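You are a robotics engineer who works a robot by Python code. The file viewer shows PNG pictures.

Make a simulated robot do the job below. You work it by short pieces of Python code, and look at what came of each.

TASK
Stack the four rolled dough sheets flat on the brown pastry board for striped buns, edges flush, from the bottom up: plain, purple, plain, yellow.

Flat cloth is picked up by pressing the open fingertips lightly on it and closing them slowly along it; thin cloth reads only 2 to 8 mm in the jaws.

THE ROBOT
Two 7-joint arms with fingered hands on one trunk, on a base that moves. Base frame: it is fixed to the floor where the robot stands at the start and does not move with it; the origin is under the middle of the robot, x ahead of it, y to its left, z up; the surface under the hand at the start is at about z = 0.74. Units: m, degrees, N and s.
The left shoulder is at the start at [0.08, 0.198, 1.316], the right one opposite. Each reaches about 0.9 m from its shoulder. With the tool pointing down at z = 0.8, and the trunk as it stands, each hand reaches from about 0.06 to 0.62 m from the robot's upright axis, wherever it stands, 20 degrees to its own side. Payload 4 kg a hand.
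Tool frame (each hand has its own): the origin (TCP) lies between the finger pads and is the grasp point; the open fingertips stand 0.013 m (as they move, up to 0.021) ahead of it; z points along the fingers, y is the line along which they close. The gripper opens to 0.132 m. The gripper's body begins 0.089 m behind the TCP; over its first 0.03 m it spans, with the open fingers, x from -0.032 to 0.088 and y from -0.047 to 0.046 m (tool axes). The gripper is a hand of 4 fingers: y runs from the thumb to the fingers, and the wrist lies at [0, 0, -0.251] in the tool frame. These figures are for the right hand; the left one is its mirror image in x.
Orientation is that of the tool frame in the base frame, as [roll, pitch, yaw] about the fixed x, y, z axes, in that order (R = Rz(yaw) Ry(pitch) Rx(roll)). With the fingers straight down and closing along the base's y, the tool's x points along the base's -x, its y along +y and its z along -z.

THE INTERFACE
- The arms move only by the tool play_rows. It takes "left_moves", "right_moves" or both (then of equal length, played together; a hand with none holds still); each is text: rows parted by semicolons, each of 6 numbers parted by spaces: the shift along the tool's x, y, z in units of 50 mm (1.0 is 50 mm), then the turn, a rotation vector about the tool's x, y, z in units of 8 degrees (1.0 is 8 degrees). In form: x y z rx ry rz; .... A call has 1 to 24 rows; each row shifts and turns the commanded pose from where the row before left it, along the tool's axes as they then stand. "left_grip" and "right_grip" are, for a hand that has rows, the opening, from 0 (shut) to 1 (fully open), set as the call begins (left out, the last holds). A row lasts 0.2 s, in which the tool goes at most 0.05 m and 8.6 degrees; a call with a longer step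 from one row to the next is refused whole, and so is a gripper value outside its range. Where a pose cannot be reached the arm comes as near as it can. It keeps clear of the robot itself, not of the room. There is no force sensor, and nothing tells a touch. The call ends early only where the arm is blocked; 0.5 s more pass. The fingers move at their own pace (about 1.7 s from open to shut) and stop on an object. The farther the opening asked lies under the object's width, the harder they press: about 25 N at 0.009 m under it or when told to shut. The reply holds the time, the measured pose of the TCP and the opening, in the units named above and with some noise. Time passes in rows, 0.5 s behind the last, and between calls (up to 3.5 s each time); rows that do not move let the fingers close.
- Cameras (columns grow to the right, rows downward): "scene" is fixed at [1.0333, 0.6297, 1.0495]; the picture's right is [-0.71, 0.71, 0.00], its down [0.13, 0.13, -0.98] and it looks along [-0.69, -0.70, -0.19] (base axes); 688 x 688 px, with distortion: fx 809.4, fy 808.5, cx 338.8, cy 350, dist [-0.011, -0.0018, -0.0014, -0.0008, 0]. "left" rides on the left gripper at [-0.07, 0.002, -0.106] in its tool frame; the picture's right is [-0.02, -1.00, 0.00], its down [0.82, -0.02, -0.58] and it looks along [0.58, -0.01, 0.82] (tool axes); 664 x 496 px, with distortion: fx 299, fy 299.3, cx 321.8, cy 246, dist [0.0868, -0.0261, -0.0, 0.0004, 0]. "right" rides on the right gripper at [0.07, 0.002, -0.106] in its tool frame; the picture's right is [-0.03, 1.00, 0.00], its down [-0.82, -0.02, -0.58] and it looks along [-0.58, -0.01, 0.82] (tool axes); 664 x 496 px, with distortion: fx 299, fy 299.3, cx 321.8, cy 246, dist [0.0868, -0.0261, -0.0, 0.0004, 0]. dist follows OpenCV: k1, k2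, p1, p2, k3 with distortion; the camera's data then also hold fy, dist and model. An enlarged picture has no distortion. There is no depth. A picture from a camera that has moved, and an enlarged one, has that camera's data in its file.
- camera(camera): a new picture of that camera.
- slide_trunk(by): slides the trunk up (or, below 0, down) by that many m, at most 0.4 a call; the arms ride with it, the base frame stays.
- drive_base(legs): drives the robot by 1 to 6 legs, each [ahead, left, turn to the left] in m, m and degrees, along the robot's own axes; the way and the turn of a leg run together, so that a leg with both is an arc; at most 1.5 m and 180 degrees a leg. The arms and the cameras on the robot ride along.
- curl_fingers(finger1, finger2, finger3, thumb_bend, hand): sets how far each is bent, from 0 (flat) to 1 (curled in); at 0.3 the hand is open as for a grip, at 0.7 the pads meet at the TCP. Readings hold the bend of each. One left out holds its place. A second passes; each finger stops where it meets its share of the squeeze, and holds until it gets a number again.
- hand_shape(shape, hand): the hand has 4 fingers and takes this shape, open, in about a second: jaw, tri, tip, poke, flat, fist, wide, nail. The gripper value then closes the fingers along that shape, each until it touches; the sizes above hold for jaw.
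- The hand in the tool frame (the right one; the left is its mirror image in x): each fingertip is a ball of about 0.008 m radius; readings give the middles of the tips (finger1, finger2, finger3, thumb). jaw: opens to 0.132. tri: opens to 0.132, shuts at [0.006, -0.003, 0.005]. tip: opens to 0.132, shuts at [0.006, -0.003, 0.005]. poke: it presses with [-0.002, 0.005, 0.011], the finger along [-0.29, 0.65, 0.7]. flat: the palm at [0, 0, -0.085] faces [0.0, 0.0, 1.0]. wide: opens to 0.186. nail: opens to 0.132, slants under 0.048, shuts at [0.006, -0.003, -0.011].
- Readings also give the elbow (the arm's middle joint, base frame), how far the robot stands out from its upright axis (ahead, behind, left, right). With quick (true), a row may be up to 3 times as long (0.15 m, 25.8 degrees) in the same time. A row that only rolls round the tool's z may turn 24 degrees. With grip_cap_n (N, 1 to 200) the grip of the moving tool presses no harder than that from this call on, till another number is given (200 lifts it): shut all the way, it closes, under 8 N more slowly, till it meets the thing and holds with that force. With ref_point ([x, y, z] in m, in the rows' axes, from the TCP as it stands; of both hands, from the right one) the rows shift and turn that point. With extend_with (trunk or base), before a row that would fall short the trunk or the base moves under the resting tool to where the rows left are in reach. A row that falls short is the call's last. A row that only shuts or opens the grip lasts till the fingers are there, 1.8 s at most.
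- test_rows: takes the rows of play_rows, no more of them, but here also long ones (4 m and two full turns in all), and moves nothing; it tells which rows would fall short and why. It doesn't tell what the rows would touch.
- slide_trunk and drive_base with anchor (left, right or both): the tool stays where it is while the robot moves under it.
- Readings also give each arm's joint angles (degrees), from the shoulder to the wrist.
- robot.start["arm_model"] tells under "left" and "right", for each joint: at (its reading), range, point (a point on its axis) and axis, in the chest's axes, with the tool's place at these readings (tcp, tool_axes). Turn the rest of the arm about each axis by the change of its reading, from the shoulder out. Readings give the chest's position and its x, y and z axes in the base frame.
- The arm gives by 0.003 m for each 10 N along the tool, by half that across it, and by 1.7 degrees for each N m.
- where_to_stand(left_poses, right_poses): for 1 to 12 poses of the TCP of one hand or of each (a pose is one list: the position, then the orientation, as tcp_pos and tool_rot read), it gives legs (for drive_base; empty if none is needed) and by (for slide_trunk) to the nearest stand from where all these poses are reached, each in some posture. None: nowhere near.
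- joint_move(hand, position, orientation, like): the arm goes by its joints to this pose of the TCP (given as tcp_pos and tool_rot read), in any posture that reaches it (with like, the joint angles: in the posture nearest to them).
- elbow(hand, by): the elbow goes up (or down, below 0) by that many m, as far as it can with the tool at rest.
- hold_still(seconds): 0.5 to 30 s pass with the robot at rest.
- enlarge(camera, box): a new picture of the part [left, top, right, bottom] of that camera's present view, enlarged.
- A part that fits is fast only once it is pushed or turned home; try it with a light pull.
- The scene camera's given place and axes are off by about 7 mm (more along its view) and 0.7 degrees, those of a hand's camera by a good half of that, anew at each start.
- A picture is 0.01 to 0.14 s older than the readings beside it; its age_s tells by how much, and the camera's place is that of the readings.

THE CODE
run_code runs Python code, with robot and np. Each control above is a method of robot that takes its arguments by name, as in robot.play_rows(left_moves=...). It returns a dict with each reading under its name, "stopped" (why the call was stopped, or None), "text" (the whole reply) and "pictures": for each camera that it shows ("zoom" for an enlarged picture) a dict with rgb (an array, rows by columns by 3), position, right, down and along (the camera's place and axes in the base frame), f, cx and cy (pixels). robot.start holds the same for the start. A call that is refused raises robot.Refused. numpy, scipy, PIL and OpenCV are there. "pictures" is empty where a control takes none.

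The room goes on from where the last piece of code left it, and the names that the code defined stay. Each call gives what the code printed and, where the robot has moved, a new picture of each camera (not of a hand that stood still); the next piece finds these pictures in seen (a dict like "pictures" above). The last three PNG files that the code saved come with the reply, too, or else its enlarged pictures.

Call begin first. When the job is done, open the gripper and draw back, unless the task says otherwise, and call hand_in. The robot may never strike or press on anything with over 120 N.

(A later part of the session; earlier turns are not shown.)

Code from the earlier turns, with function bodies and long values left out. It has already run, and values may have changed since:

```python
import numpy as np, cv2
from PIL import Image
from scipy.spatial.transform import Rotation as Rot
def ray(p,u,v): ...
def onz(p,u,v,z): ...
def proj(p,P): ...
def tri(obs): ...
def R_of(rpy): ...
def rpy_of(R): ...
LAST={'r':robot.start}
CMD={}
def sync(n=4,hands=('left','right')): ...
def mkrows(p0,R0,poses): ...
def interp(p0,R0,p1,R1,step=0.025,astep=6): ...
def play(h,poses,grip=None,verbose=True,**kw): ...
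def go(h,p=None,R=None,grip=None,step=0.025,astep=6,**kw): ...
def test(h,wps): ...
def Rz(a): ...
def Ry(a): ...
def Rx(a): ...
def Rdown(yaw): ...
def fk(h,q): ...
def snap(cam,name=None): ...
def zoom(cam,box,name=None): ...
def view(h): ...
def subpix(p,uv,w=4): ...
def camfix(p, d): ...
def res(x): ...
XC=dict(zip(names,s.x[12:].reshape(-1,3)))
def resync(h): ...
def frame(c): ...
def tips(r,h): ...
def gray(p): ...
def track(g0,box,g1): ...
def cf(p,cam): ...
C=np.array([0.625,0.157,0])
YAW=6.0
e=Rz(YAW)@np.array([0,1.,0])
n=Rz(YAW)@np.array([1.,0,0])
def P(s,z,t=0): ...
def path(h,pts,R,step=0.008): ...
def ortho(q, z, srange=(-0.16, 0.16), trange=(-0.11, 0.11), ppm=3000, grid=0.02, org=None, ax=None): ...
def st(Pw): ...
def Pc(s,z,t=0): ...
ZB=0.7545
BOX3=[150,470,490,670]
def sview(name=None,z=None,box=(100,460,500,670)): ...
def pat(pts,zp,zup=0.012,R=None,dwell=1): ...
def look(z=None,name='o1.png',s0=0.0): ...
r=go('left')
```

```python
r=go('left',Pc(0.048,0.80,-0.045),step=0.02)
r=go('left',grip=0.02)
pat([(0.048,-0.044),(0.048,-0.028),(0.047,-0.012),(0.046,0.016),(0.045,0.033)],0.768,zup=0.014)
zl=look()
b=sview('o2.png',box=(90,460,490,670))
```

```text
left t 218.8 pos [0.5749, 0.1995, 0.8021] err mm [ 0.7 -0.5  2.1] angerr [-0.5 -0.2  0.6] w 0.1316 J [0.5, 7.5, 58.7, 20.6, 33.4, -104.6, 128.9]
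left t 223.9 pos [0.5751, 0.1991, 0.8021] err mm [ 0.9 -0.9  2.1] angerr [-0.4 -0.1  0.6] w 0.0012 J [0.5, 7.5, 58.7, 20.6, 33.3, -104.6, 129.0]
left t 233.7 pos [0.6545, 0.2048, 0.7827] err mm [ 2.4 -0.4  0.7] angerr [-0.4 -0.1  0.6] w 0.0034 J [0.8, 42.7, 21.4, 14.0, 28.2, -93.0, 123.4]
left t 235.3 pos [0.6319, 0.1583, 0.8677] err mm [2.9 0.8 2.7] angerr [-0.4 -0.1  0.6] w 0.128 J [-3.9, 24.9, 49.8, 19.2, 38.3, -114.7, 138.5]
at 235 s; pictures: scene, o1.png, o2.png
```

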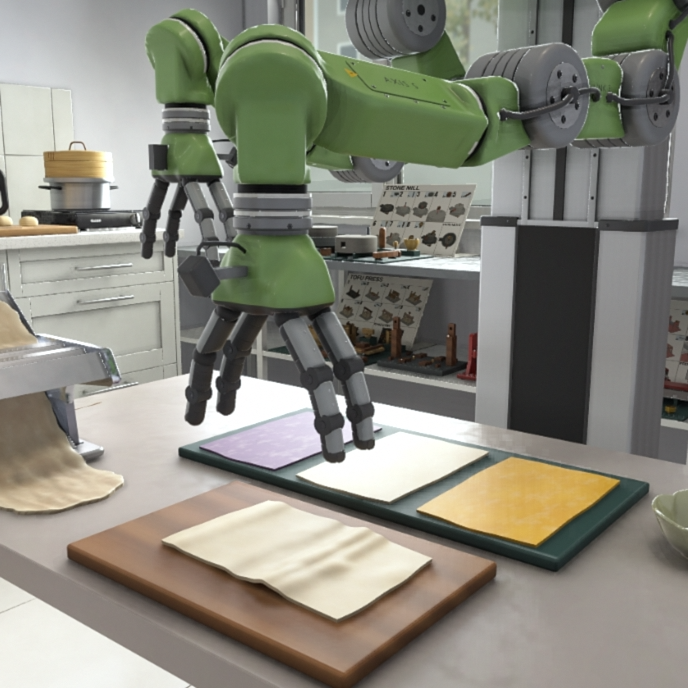

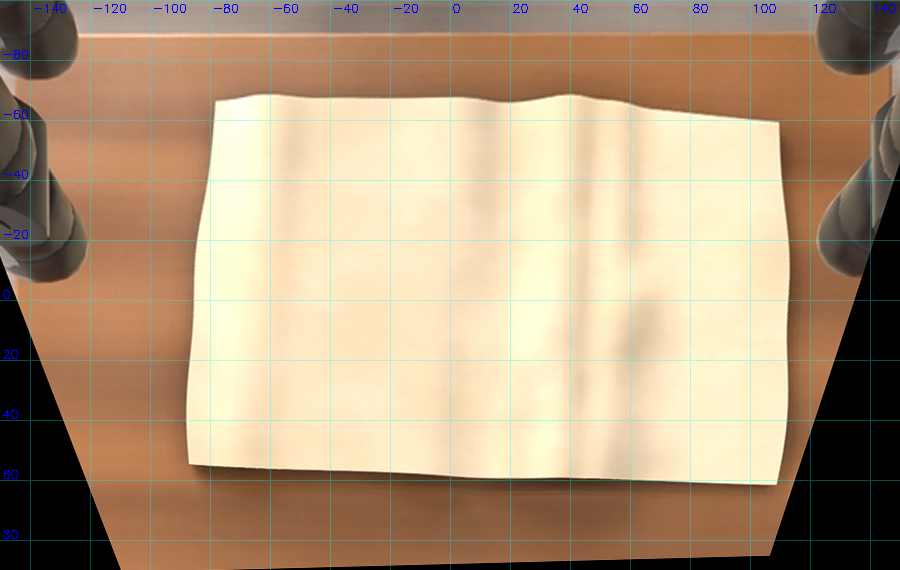

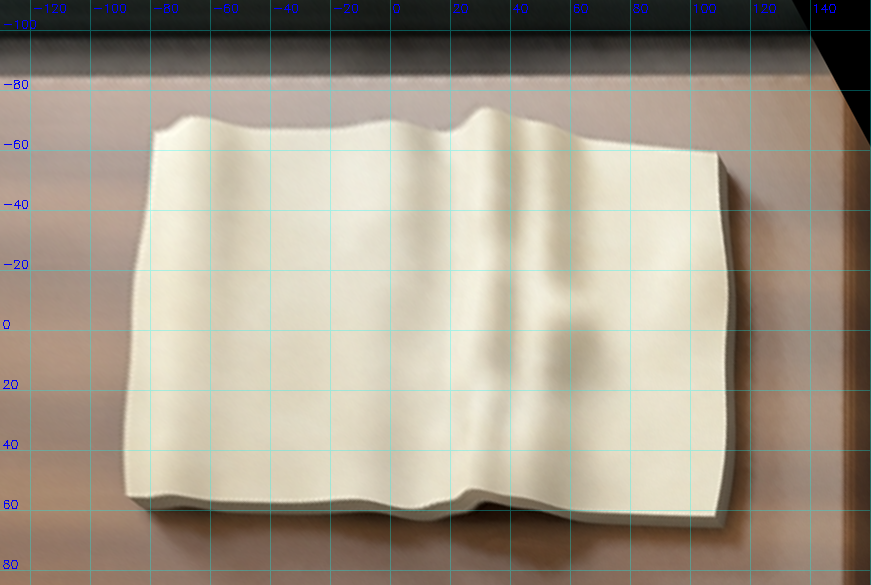

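```python
A_ST=np.array([(-78.5,-66.5),(-87,55),(109,61.5),(109.5,-59.5)])/1000
resync('right')
go('right',[0.40,-0.36,0.97],Rdown(0))
cP={k[1:]:v for k,v in XC.items() if k[0]=='P'}
F,N,u,L,ang=frame(cP);print(F,N,u,L,ang)
PK=F-u*0.054
resync('left')
test('left',[([0.52,0.05,0.88],Rdown(-40)),([PK[0],PK[1],0.85],Rdown(ang-90)),([PK[0],PK[1],0.766],Rdown(ang-90)),([PK[0],PK[1],0.94],Rdown(ang-90))])
go('left',[0.52,0.05,0.88],Rdown(-40),grip=0.56)
go('left',[PK[0],PK[1],0.85],Rdown(ang-90))
r=go('left',[PK[0],PK[1],0.80],step=0.012)
zl=cf(snap('left'),'left')
vv=np.array([-u[1],u[0],0])
Image.fromarray(ortho(zl,0.7555,srange=(-0.13,0.07),trange=(-0.08,0.08),org=r['left_tcp_pos'],ax=(u,-vv),grid=0.01)).save('o1.png')
```

```text
right t 237.5 pos [0.3996, -0.3601, 0.9741] err mm [-0.4 -0.1  4.1] angerr [ 0.1  0.3 -0. ] w 0.1319 J [27.1, -34.4, 96.4, 56.1, 105.0, 164.8, -12.1]
[ 0.5062 -0.0554  0.7496] [ 0.3132 -0.0763  0.7496] [0.9942 0.1075 0.    ] 0.19414383703608595 6.170337373456711
every row is in reach
left fingertips at the last pose, as now bent (base frame): [[0.529, -0.071, 0.934], [0.525, -0.036, 0.934], [0.378, -0.051, 0.934], [0.381, -0.087, 0.934]]
left t 240.7 pos [0.5236, 0.0501, 0.8797] err mm [ 3.6  0.1 -0.3] angerr [ 0.2 -0.2 -0.2] w 0.073 J [-18.5, -4.5, 73.9, 31.2, 43.5, -124.8, 112.1]
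left t 242.9 pos [0.4549, -0.0611, 0.8475] err mm [ 2.3  0.1 -2.5] angerr [ 0.4 -0.1  0. ] w 0.073 J [-35.0, -6.7, 69.5, 34.9, 41.0, -121.0, 82.5]
left t 244.4 pos [0.4526, -0.0594, 0.799] err mm [ 0.   1.8 -1. ] angerr [ 0.4 -0.1  0.1] w 0.073 J [-34.9, -5.2, 62.8, 33.2, 35.5, -110.8, 77.1]
at 244 s; pictures: scene, right, left, o1.png
```

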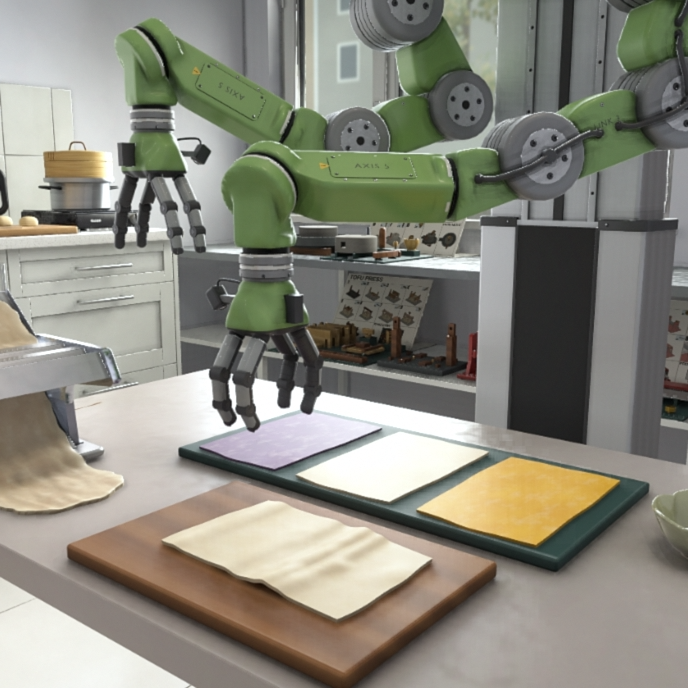

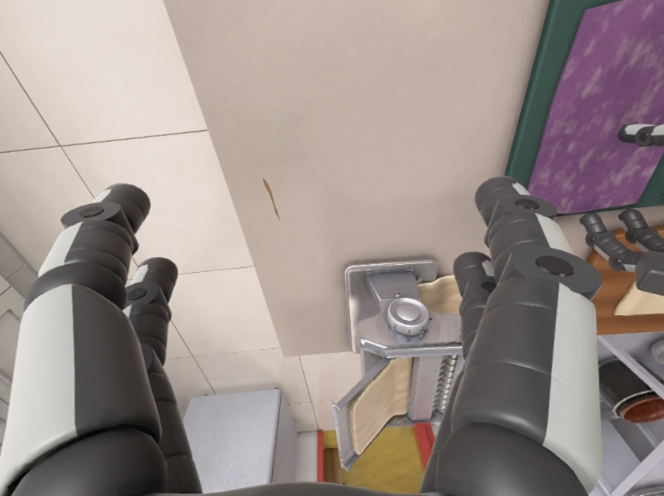

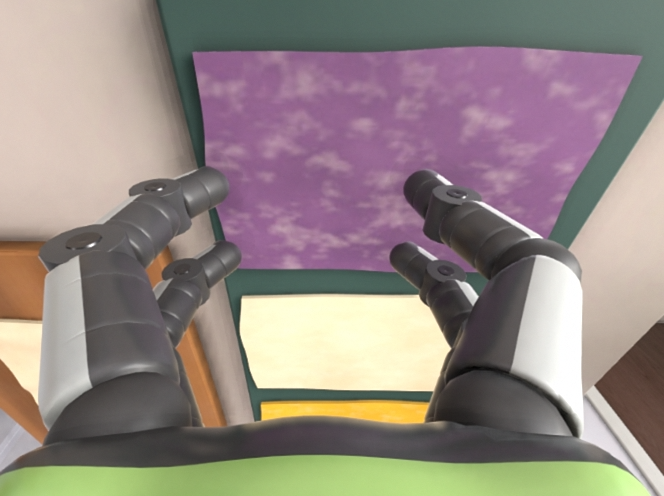

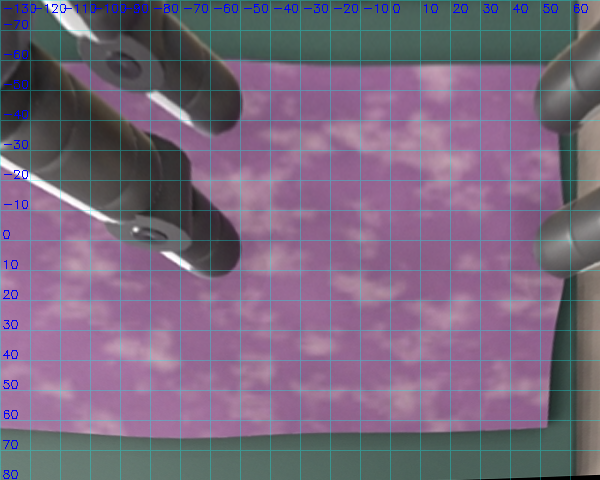

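```python
p=CMD['left'][0].copy()+u*0.003-vv*0.001
r=go('left',[p[0],p[1],0.775],step=0.008)
r=go('left',[p[0],p[1],0.7668],step=0.003);print(r['left_fingertips'])
BOXP=[180,370,390,490]
zoom('scene',BOXP,'z1.png')
r=go('left',grip=0.0,grip_cap_n=14);print(r['left_fingertips'])
r=robot.hold_still(seconds=1.0);print(r['left_grip_width'],r['left_fingertips'],r['left_tcp_pos'])
zoom('scene',BOXP,'z2.png')
```

```text
left t 245.7 pos [0.457, -0.0595, 0.7746] err mm [ 1.4  2.4 -0.4] angerr [ 0.4 -0.1  0.1] w 0.073 J [-34.7, -2.4, 57.8, 31.9, 33.1, -105.9, 74.5]
left t 246.4 pos [0.4574, -0.0603, 0.7693] err mm [1.8 1.6 2.5] angerr [ 0.4 -0.1  0. ] w 0.073 J [-34.7, -1.5, 56.4, 31.5, 32.5, -104.7, 73.9]
[[-0.0187, 0.0438, 0.0048], [0.0181, 0.0454, 0.0055], [0.0176, -0.0444, 0.0054], [-0.0191, -0.0443, 0.0046]]
left t 247.1 pos [0.4577, -0.0605, 0.7694] err mm [2.1 1.4 2.6] angerr [ 0.4 -0.2  0.1] w 0.0625 J [-34.7, -1.5, 56.4, 31.5, 32.5, -104.6, 73.9]
[[-0.0182, 0.0415, 0.0049], [0.0186, 0.0383, 0.0061], [0.0177, -0.0418, 0.0051], [-0.0191, -0.0383, 0.0052]]
0.0405 [[-0.0175, 0.036, 0.0062], [0.0165, 0.026, 0.0052], [0.0182, -0.0353, 0.006], [-0.0187, -0.0267, 0.0065]] [0.4567, -0.0607, 0.769]
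at 249 s; pictures: scene, left, z1.png, z2.png
```

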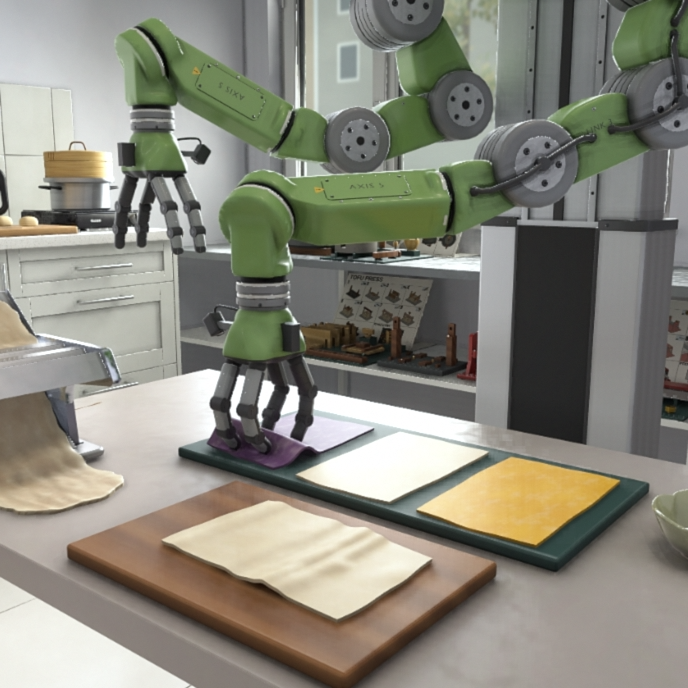

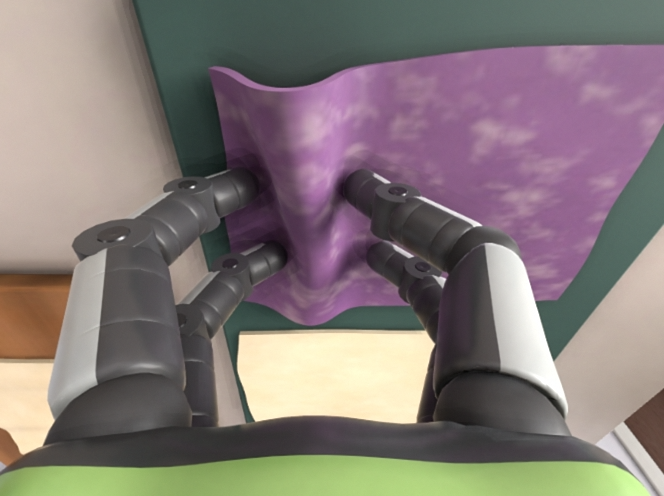

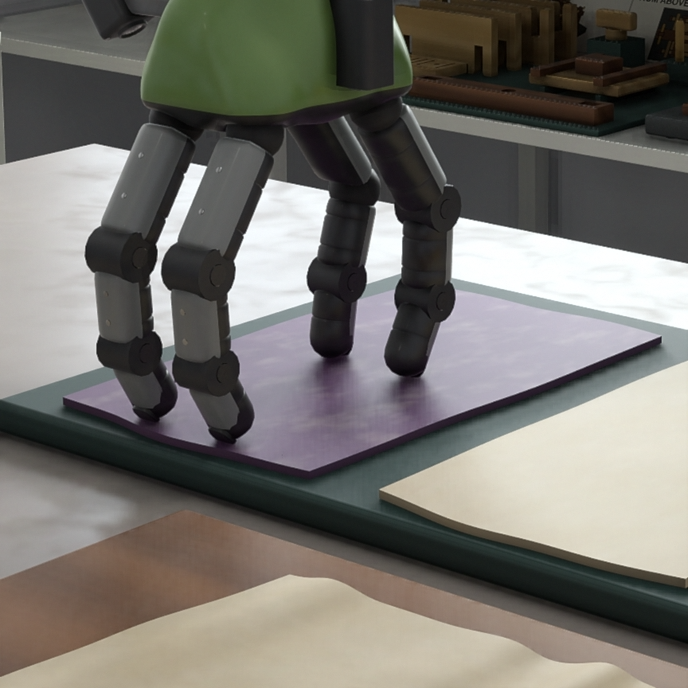

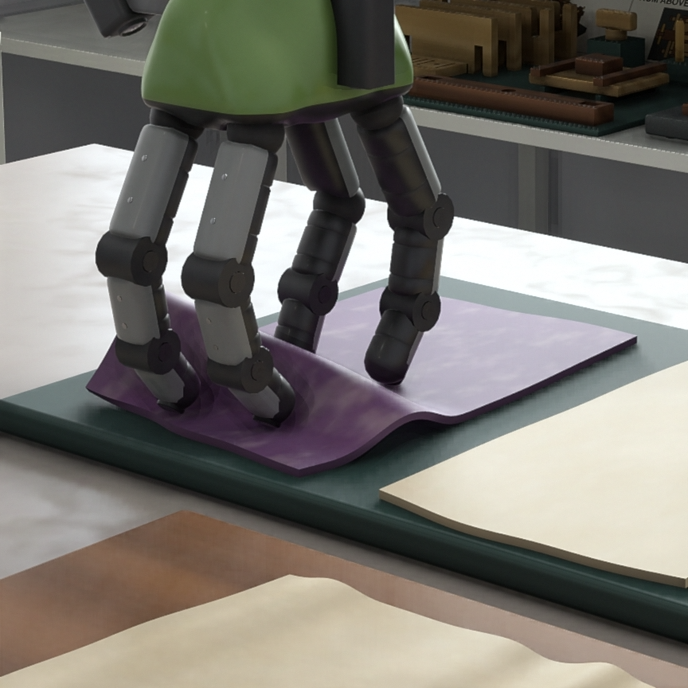

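```python
r=go('left',[p[0],p[1],0.7682]);print(r['left_fingertips'])
r=robot.hold_still(seconds=1.0);print(r['left_grip_width'],r['left_fingertips'],r['left_tcp_pos'])
zoom('scene',BOXP,'z1.png')
```

```text
left t 250.8 pos [0.4568, -0.061, 0.7695] err mm [1.2 0.9 1.3] angerr [ 0.5 -0.2 -0.1] w 0.0 J [-34.7, -1.7, 56.7, 31.7, 32.5, -104.8, 74.0]
[[-0.0178, 0.0164, 0.0057], [0.0179, 0.0051, 0.0059], [0.0178, -0.0123, 0.0053], [-0.0179, -0.0035, 0.0058]]
0.0 [[-0.0178, 0.0164, 0.0057], [0.0179, 0.0051, 0.0059], [0.0178, -0.0123, 0.0053], [-0.0179, -0.0035, 0.0058]] [0.4564, -0.0611, 0.7694]
at 252 s; pictures: scene, left, z1.png
```

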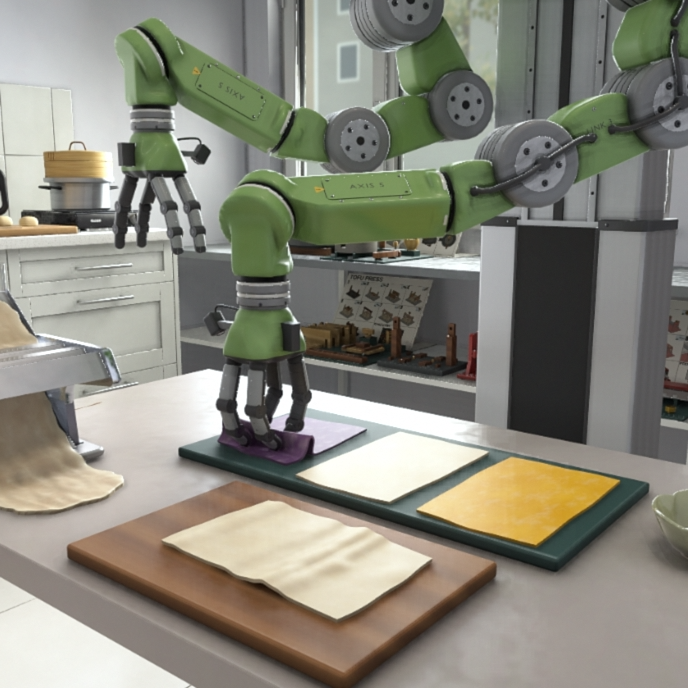

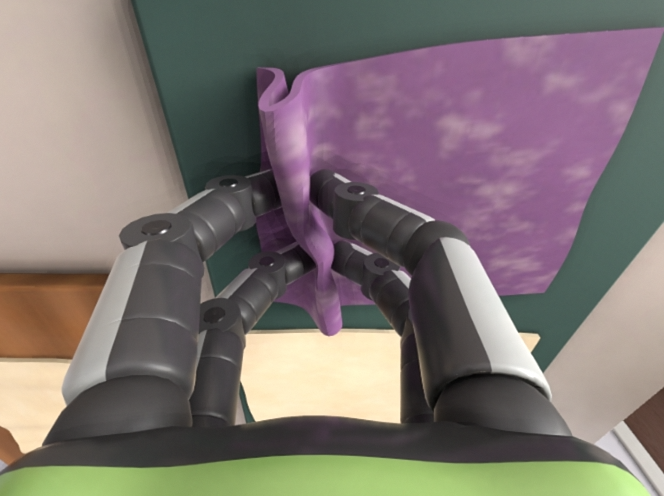

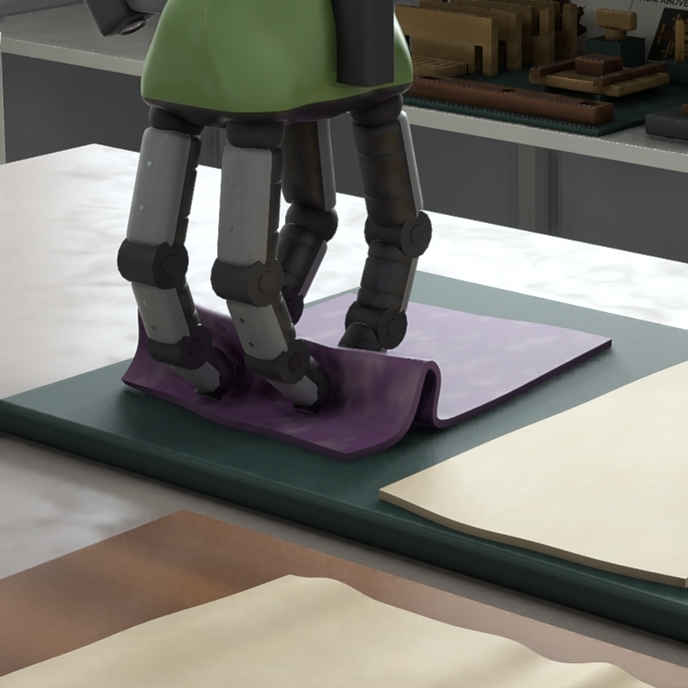

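```python
r=go('left',[p[0],p[1],0.78],step=0.003);print(r['left_fingertips'])
r=go('left',[p[0],p[1],0.85],step=0.008);print(r['left_fingertips'])
r=go('left',[p[0]+0.01,p[1],0.915],step=0.008);print(r['left_fingertips'])
zoom('scene',[160,280,380,500],'z1.png')
```

```text
left t 253.1 pos [0.456, -0.0598, 0.7797] err mm [ 0.4  2.1 -0.3] angerr [ 0.4 -0.1  0. ] w 0.0 J [-34.7, -2.9, 58.7, 32.0, 33.5, -106.6, 74.8]
[[-0.0178, 0.0164, 0.0057], [0.0179, 0.0051, 0.0059], [0.0178, -0.0123, 0.0053], [-0.0179, -0.0035, 0.0058]]
left t 255.3 pos [0.4573, -0.0618, 0.8488] err mm [ 1.7  0.1 -1.2] angerr [ 0.4 -0.2  0.1] w 0.0 J [-34.8, -6.3, 70.9, 31.6, 39.7, -118.6, 81.2]
[[-0.0178, 0.0164, 0.0057], [0.0179, 0.0051, 0.0059], [0.0178, -0.0123, 0.0053], [-0.0179, -0.0035, 0.0058]]
left t 257.8 pos [0.4666, -0.0618, 0.9133] err mm [ 1.   0.1 -1.7] angerr [ 0.4 -0.1  0.1] w 0.0 J [-34.1, -4.7, 80.0, 27.3, 45.7, -128.6, 86.5]
[[-0.0178, 0.0164, 0.0057], [0.0179, 0.0051, 0.0059], [0.0178, -0.0123, 0.0053], [-0.0179, -0.0035, 0.0058]]
at 258 s; pictures: scene, left, z1.png
```

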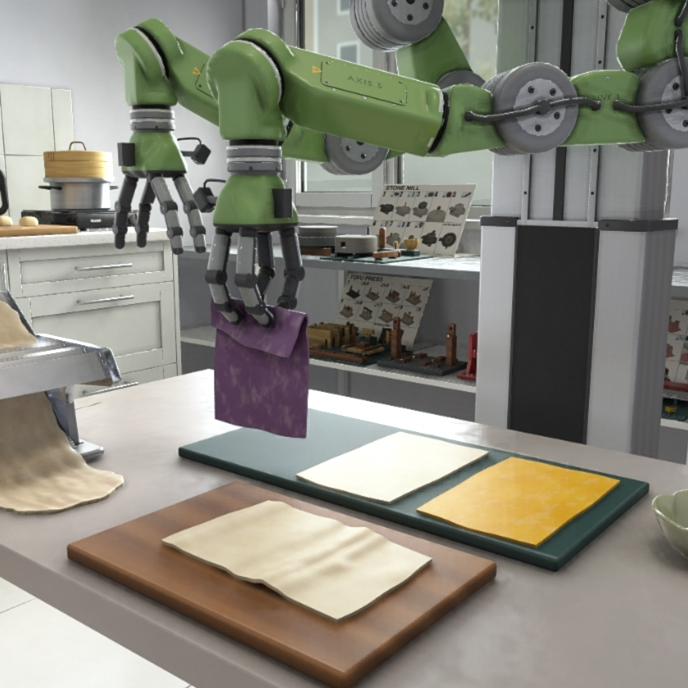

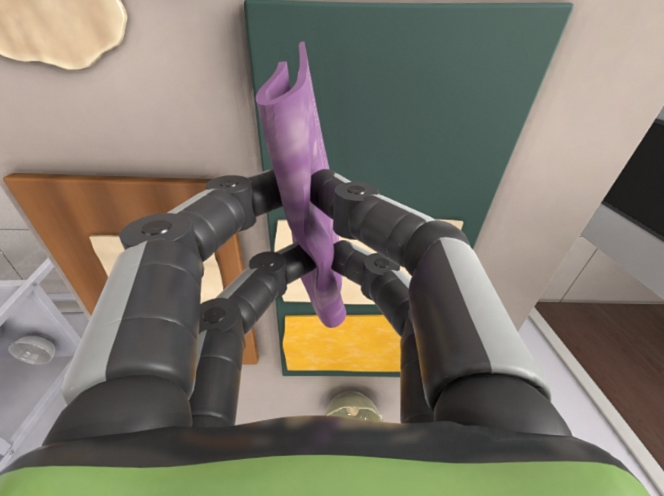

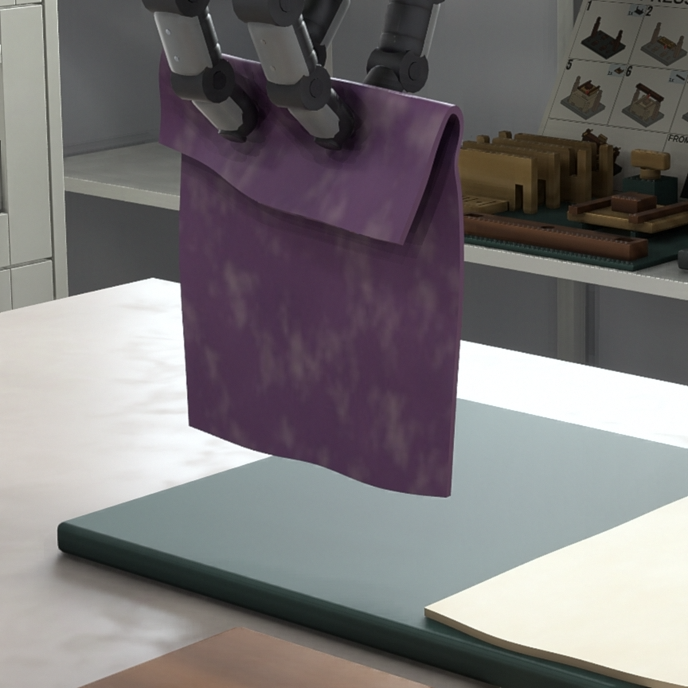

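```python
zs=cf(zoom('scene',[160,280,380,500]),'scene'); lq=cf(seen['left'],'left')
B1,err=tri([(zs,189,427),(lq,302,42)]);print(B1,err)
o,d=ray(zs,448,497)
ks=np.linspace(0.6,1.1,5001);pts=o+ks[:,None]*d;dd=np.linalg.norm(pts-B1,axis=1)-0.1218
i=np.where(np.diff(np.sign(dd)))[0];print(pts[i])
r=LAST['r'];T=np.array(r['left_tcp_pos']);Rr=R_of(r['left_tool_rot'])
print((B1-T)@Rr,[(q-T)@Rr for q in pts[i]])
F1,err=tri([(zs,160,143),(lq,281,62)]);print((F1-T)@Rr,err)
```

```text
[ 0.4813 -0.1204  0.7829] [np.float64(0.0030788640578694993), np.float64(0.003078864057869663)]
[[ 0.453  -0.0021  0.7756]
 [ 0.3726 -0.0891  0.7378]]
[-0.0608  0.0079  0.13  ] [array([ 0.0598, -0.0072,  0.1381]), array([-0.018 , -0.0968,  0.1752])]
[-0.0612  0.0131  0.0201] [np.float64(0.00017678854436256773), np.float64(0.00017678854436269903)]
at 262 s; pictures: 247_zoom.png
```

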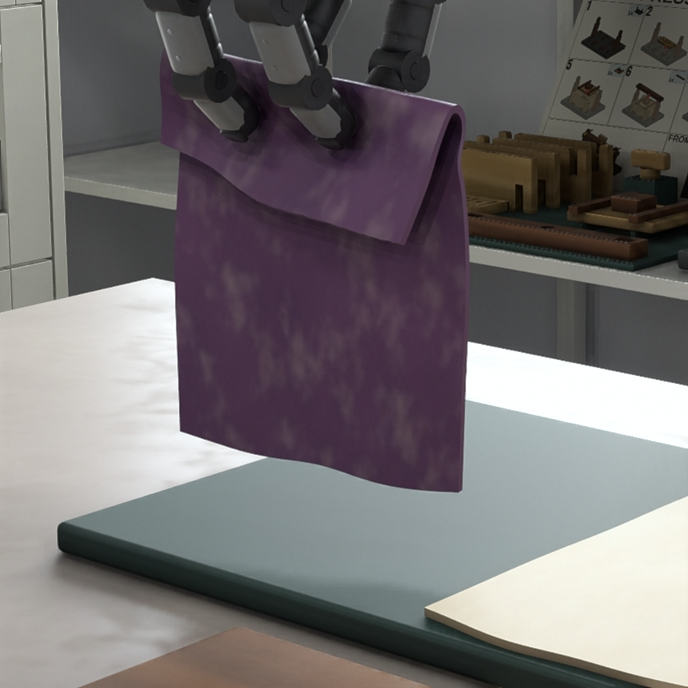

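```python
C0,e0,n0=C.copy(),e.copy(),n.copy()
C=P(0.0132,0,-0.0024); YAW=4.0
e=Rz(YAW)@np.array([0,1.,0]); n=Rz(YAW)@np.array([1.,0,0])
A_W=np.array([C0+e0*a+n0*b for a,b in A_ST]);print(np.array([st(a) for a in A_W]))
# free-end corner relative to the hand at the pinch
qq=dict(lq); qq['position']=lq['position']-np.array([0,0,T[2]-0.7694])
print((onz(qq,545,292,0.7555)-T)@Rr,(onz(qq,664,28,0.7555)-T)@Rr,(onz(qq,400,58,0.7555)-T)@Rr)
resync('left')
RP=Rdown(-1)
r=go('left',[0.54,0.0,0.922],Rdown(-45),step=0.01,astep=3)
r=go('left',P(-0.100,0.915)+[-0.002,0,0],RP,step=0.008,astep=2.5)
robot.hold_still(seconds=2)
zoom('scene',[90,300,390,600],'z1.png')
```

```text
[[-0.0939 -0.0609  0.    ]
 [-0.0981  0.0609  0.    ]
 [ 0.098   0.0605  0.    ]
 [ 0.0942 -0.0604  0.    ]]
[ 0.0479 -0.1298  0.1579] [-0.0718 -0.1139  0.1571] [-0.0643 -0.0297  0.1573]
left t 269.6 pos [0.5408, -0.0006, 0.9242] err mm [ 0.8 -0.6  2.2] angerr [-0.4  0.1 -0.4] w 0.0 J [-23.1, 7.1, 75.7, 17.8, 44.2, -124.9, 111.5]
left t 273.9 pos [0.6288, 0.0694, 0.9135] err mm [ 2.6 -0.7 -1.5] angerr [-0.2  0.3 -0.8] w 0.0 J [-13.0, 29.6, 55.5, 10.1, 39.6, -117.1, 140.6]
at 276 s; pictures: scene, left, z1.png
```

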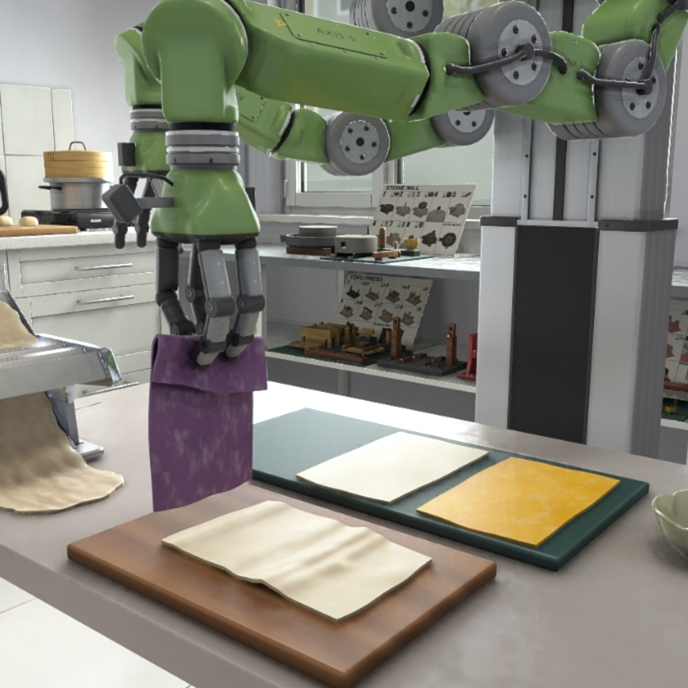

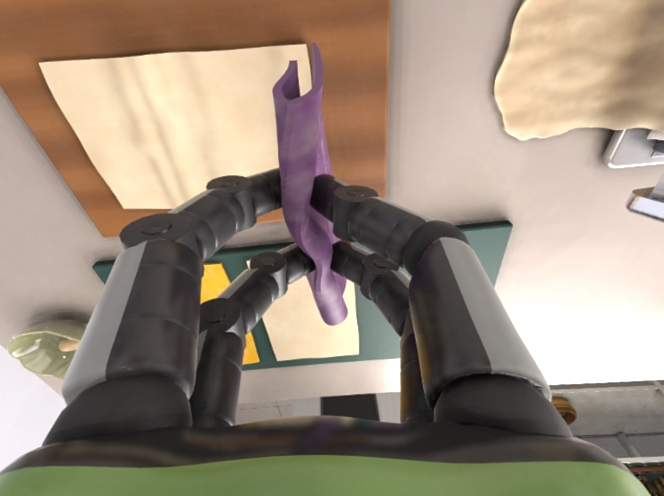

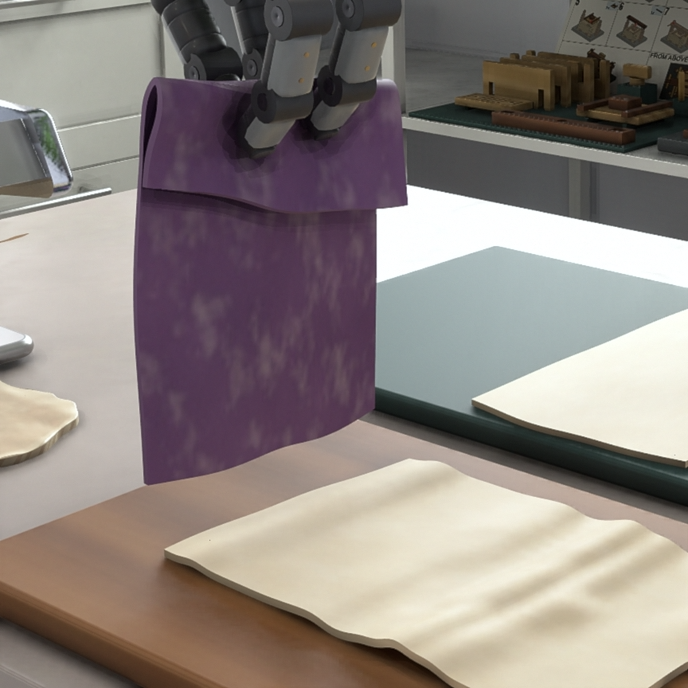

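```python
OFF=np.array([-0.002,0,0.001])
r=play('left',path('left',[P(s_,z_)+OFF for s_,z_ in [(-0.092,0.905)]],RP,step=0.003))
BOX3=[110,400,450,660]
r=play('left',path('left',[P(s_,z_)+OFF for s_,z_ in [(-0.092,0.893),(-0.088,0.888),(-0.080,0.882),(-0.064,0.868)]],RP,step=0.004))
zoom('scene',BOX3,'z1.png')
```

```text
left t 277.7 pos [0.6251, 0.0777, 0.9068] err mm [-0.6 -0.4  0.8] angerr [-0.2  0.2 -0.3] w 0.0 J [-12.3, 28.4, 55.7, 10.5, 39.1, -116.2, 139.8]
left t 281.2 pos [0.6248, 0.1066, 0.8693] err mm [1.1 0.6 0.3] angerr [-0.2  0.3 -0.3] w 0.0 J [-9.4, 25.7, 52.9, 12.7, 36.6, -111.5, 134.4]
at 282 s; pictures: scene, left, z1.png
```

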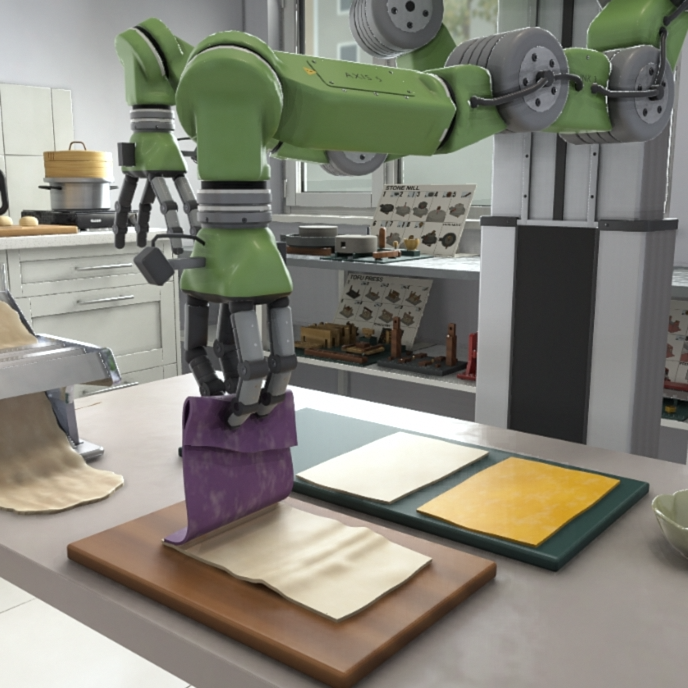

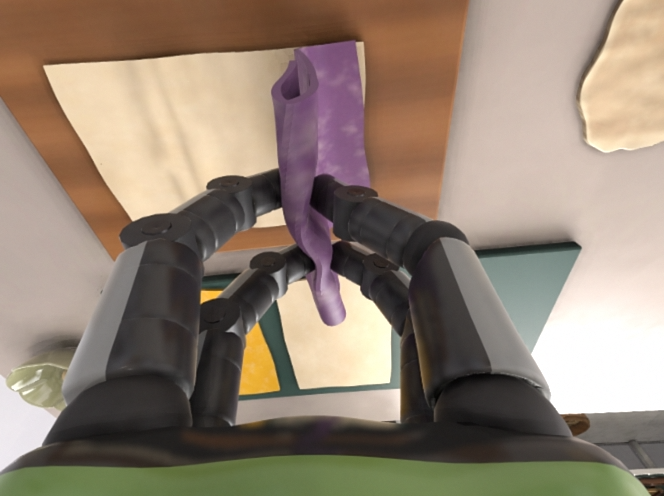

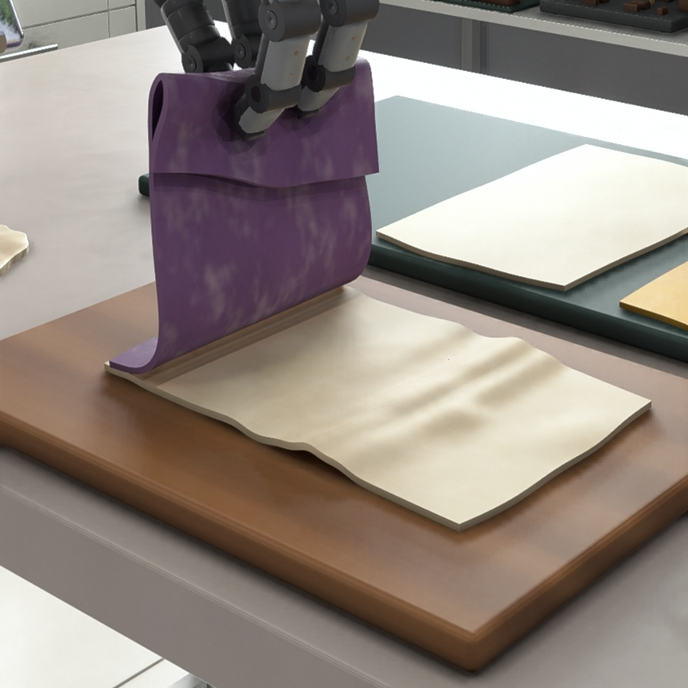

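```python
r=play('left',path('left',[P(s_,z_)+OFF for s_,z_ in [(-0.042,0.847),(-0.020,0.826),(-0.002,0.808)]],RP,step=0.005))
zoom('scene',BOX3,'z1.png')
zl=cf(snap('left'),'left')
Image.fromarray(ortho(zl,ZB+0.006,srange=(-0.12,0.12),trange=(-0.08,0.08),grid=0.01,ppm=3500)).save('o1.png')
```

```text
left t 286.5 pos [0.6206, 0.1682, 0.8076] err mm [ 1.2  0.3 -1.4] angerr [-0.2  0.3 -0.3] w 0.0 J [-3.0, 24.2, 45.8, 15.3, 32.5, -103.1, 123.8]
at 287 s; pictures: scene, left, z1.png, o1.png
```

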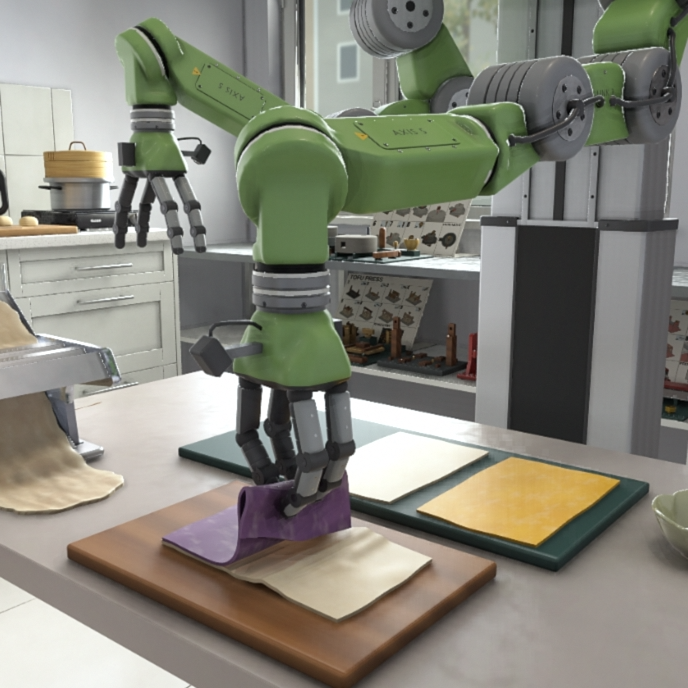

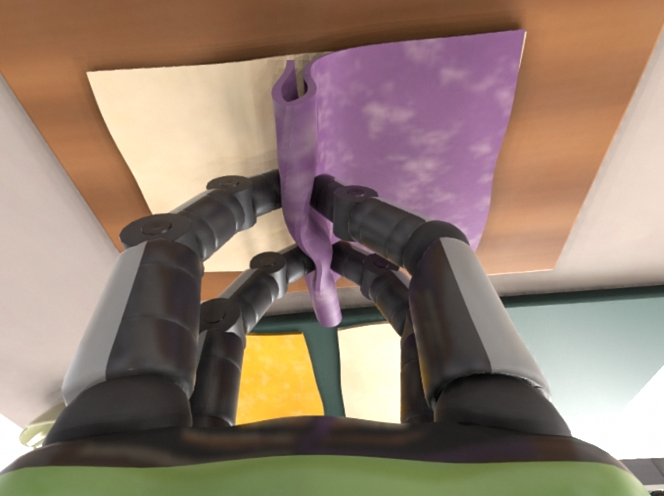

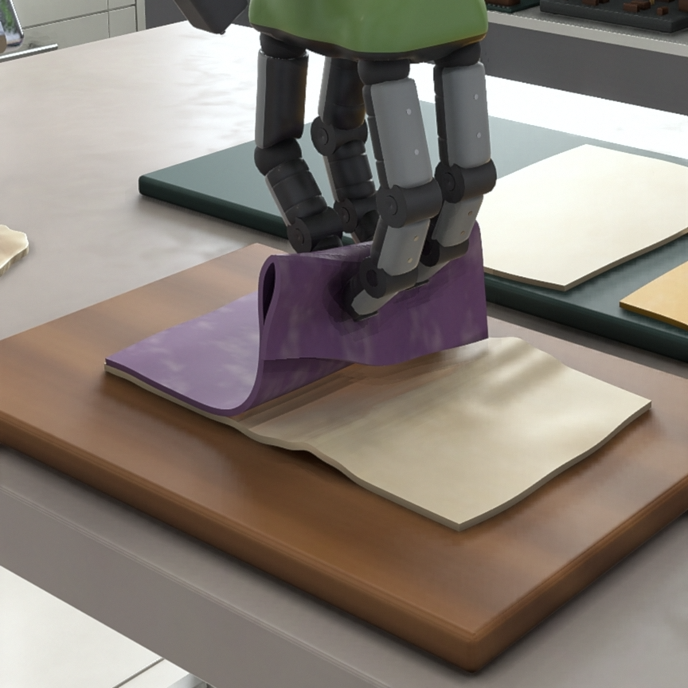

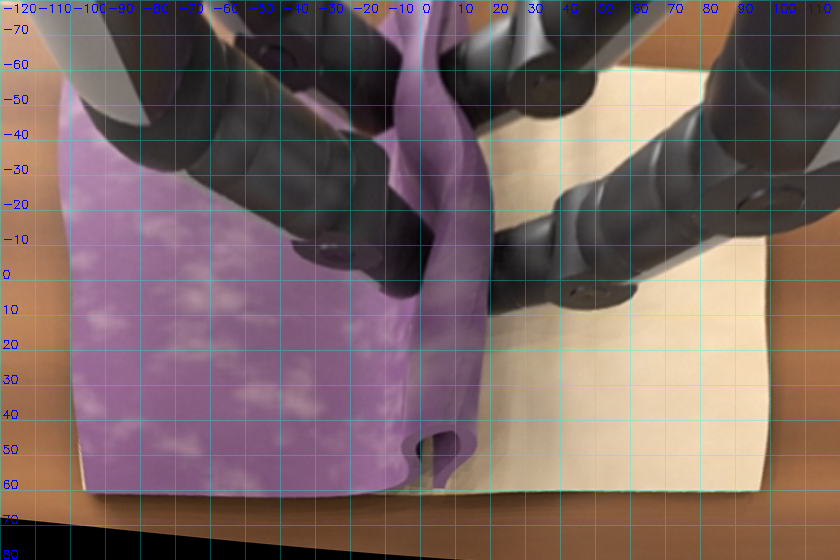

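```python
def Rtilt(yaw,a):  # fingers lean toward +e by a degrees
    return Rot.from_rotvec(n*np.radians(a)).as_matrix()@Rdown(yaw)
print(Rtilt(-1,35)[:,2],e)
def Ptip(s_,z_,R,t_=0):  # TCP for the tip centre at the place it would have with the tool upright at (s_,z_)
    return P(s_,z_-0.005,t_)-R[:,2]*0.005+OFF
test('left',[(Ptip(0.002,0.806,Rtilt(-1,35)),Rtilt(-1,35)),(Ptip(0.022,0.782,Rtilt(-1,35)),Rtilt(-1,35))])
R1=Rtilt(-1,35)
r=go('left',Ptip(0.004,0.805,R1),R1,astep=3)
zoom('scene',BOX3,'z1.png')
```

```text
[-0.04    0.5722 -0.8192] [-0.0698  0.9976  0.    ]
left hand would fall short: row 2 (row 2: the arm is stretched; short by 0.032 m and 0.0 degrees; the last pose is in reach with the trunk moved by -0.15 m; with extend_with the robot looks for a place from which the rows are in reach)
left fingertips at the last pose, as now bent (base frame): [[0.638, 0.203, 0.785], [0.602, 0.195, 0.781], [0.601, 0.181, 0.772], [0.635, 0.188, 0.774]]
left t 289.7 pos [0.6186, 0.1698, 0.8062] err mm [-0.6 -1.2  1.1] angerr [-0.1 -0.1 -0.5] w 0.0 J [-17.3, 51.8, 12.5, 4.8, -1.2, -101.1, 145.1]
at 290 s; pictures: scene, left, z1.png
```

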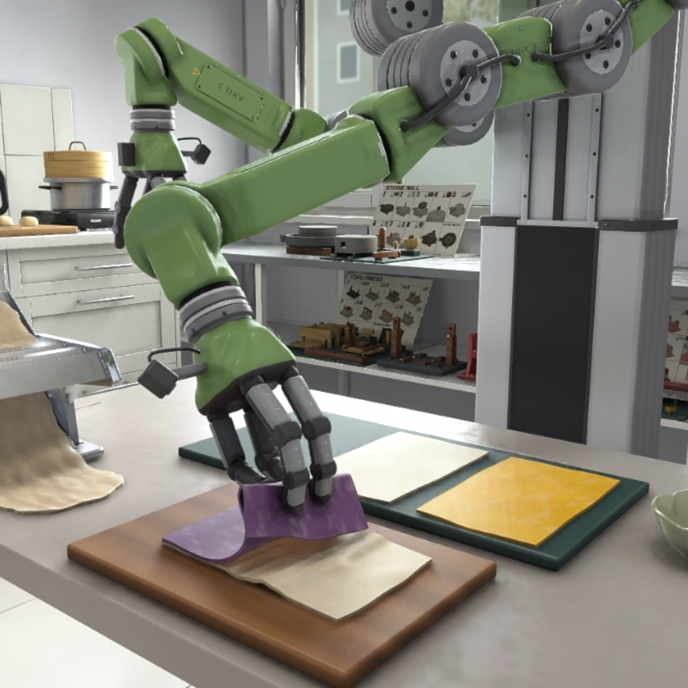

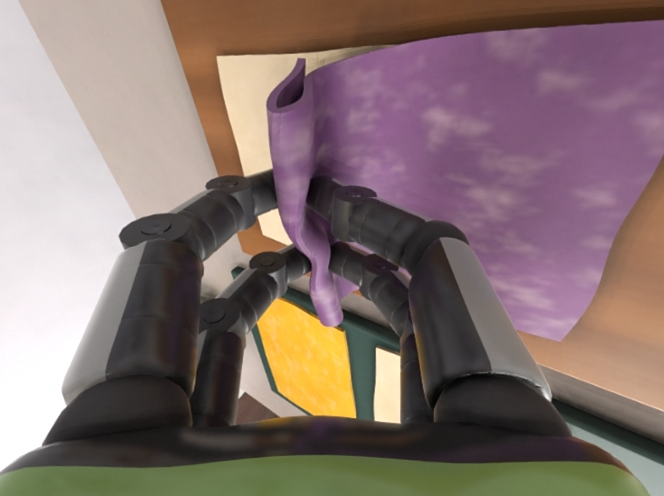

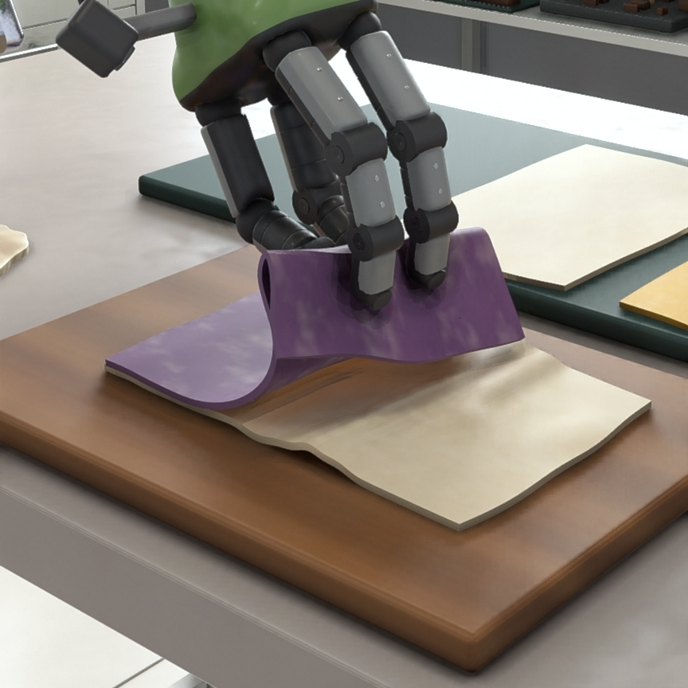

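```python
r=go('left',Ptip(0.000,0.805,R1),R1)
r=robot.slide_trunk(by=-0.12,anchor='left');print(r['text'])
print(CMD['left'][0],rpy_of(CMD['left'][1]))
zoom('scene',BOX3,'z1.png')
```

```text
left t 290.7 pos [0.6184, 0.1696, 0.8061] err mm [-1.   2.6  1. ] angerr [-0.2 -0.1 -0.4] w 0.0 J [-17.3, 51.8, 12.5, 4.8, -1.2, -101.1, 145.0]
t: 293.6
left_tcp_pos: [0.6198, 0.1707, 0.8055]
left_tool_rot: [145.3, -2.8, 179.4]
left_grip_width: 0.0
left_shape: jaw
left_bend: [0.65, 0.71, 0.68, 0.7]
left_fingertips: [[-0.0183, 0.016, 0.0062], [0.0179, 0.0051, 0.0059], [0.0182, -0.0115, 0.0053], [-0.0152, -0.0023, 0.005]]
left_joint angles: [-17.3, 45.0, 1.0, 55.8, 22.7, -144.8, 153.2]
left_elbow: [0.3355, 0.1192, 0.9888]
right_tcp_pos: [0.3975, -0.3611, 0.8539]
right_tool_rot: [179.9, -0.3, 180.0]
right_grip_width: 0.1319
right_shape: jaw
right_bend: [0.3, 0.3, 0.3, 0.3]
right_fingertips: [[0.0184, 0.0744, 0.0053], [-0.0184, 0.0741, 0.0047], [-0.0183, -0.0739, 0.0055], [0.0176, -0.0746, 0.0055]]
right_joint angles: [27.2, -33.3, 91.1, 59.8, 107.0, 162.6, -10.2]
right_elbow: [0.1407, -0.227, 0.9971]
trunk travel left (down, up): [-0.605, 0.235]
robot x, y, heading: [-0.0022, -0.0015, 0.2]
stands out: [0.718, 0.275, 0.282, 0.444]
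chest position: [0.0039, -0.0023, 1.1968]
chest axes: [[1.0, 0.0, -0.0025], [0.0, 1.0, 0.0008], [0.0025, -0.0008, 1.0]]
[0.6194 0.167  0.8051] [145.1026  -2.8654 179.9008]
at 294 s; pictures: scene, right, z1.png
```

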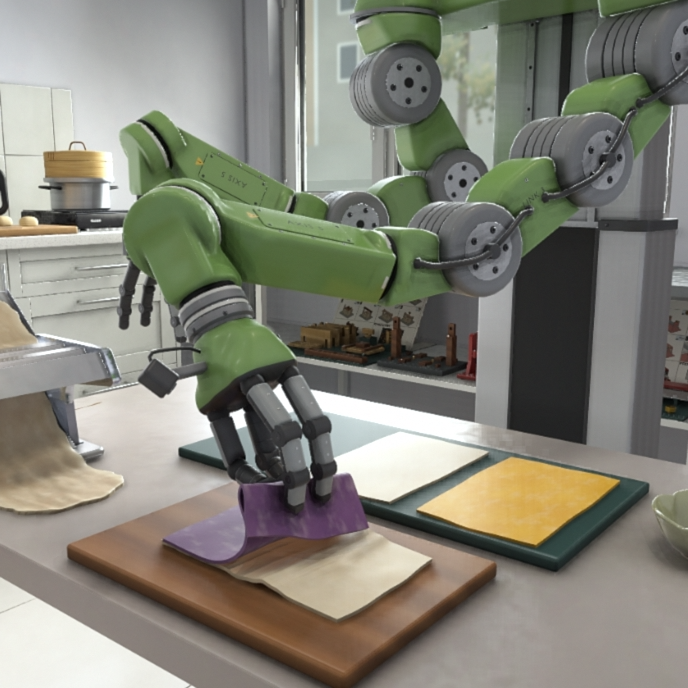

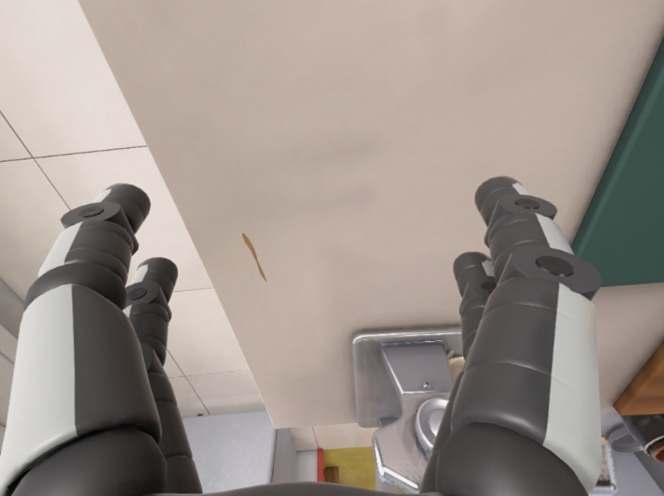

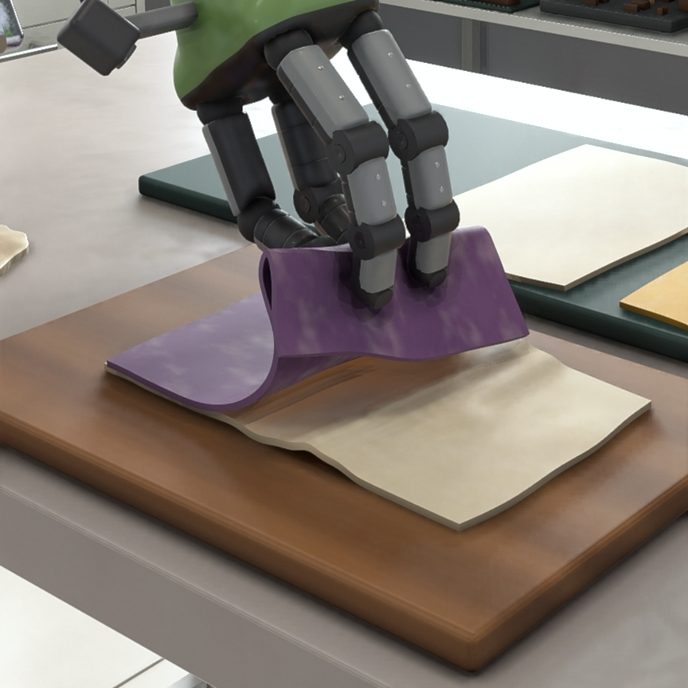

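```python
resync('left')
R2=Rtilt(-1,44)
test('left',[(Ptip(0.010,0.797,R2),R2),(Ptip(0.022,0.782,R2),R2)])
r=go('left',Ptip(0.008,0.799,R2),R2,astep=2,step=0.003)
r=go('left',Ptip(0.014,0.790,R2),R2,astep=2,step=0.003)
zoom('scene',[150,440,450,640],'z1.png')
```

```text
every row is in reach
left fingertips at the last pose, as now bent (base frame): [[0.635, 0.204, 0.788], [0.599, 0.196, 0.783], [0.598, 0.183, 0.771], [0.632, 0.19, 0.776]]
left t 296.4 pos [0.6187, 0.1742, 0.7997] err mm [-0.2 -0.2  1.1] angerr [-0.3  0.1 -0.1] w 0.0 J [-19.7, 50.3, -3.7, 46.7, 11.5, -139.3, 153.7]
left t 297.6 pos [0.6172, 0.1809, 0.7905] err mm [-1.3  0.5  0.9] angerr [-0.2  0.2 -0.1] w 0.0 J [-19.1, 49.7, -4.0, 46.7, 10.2, -137.3, 152.4]
at 298 s; pictures: scene, left, z1.png
```

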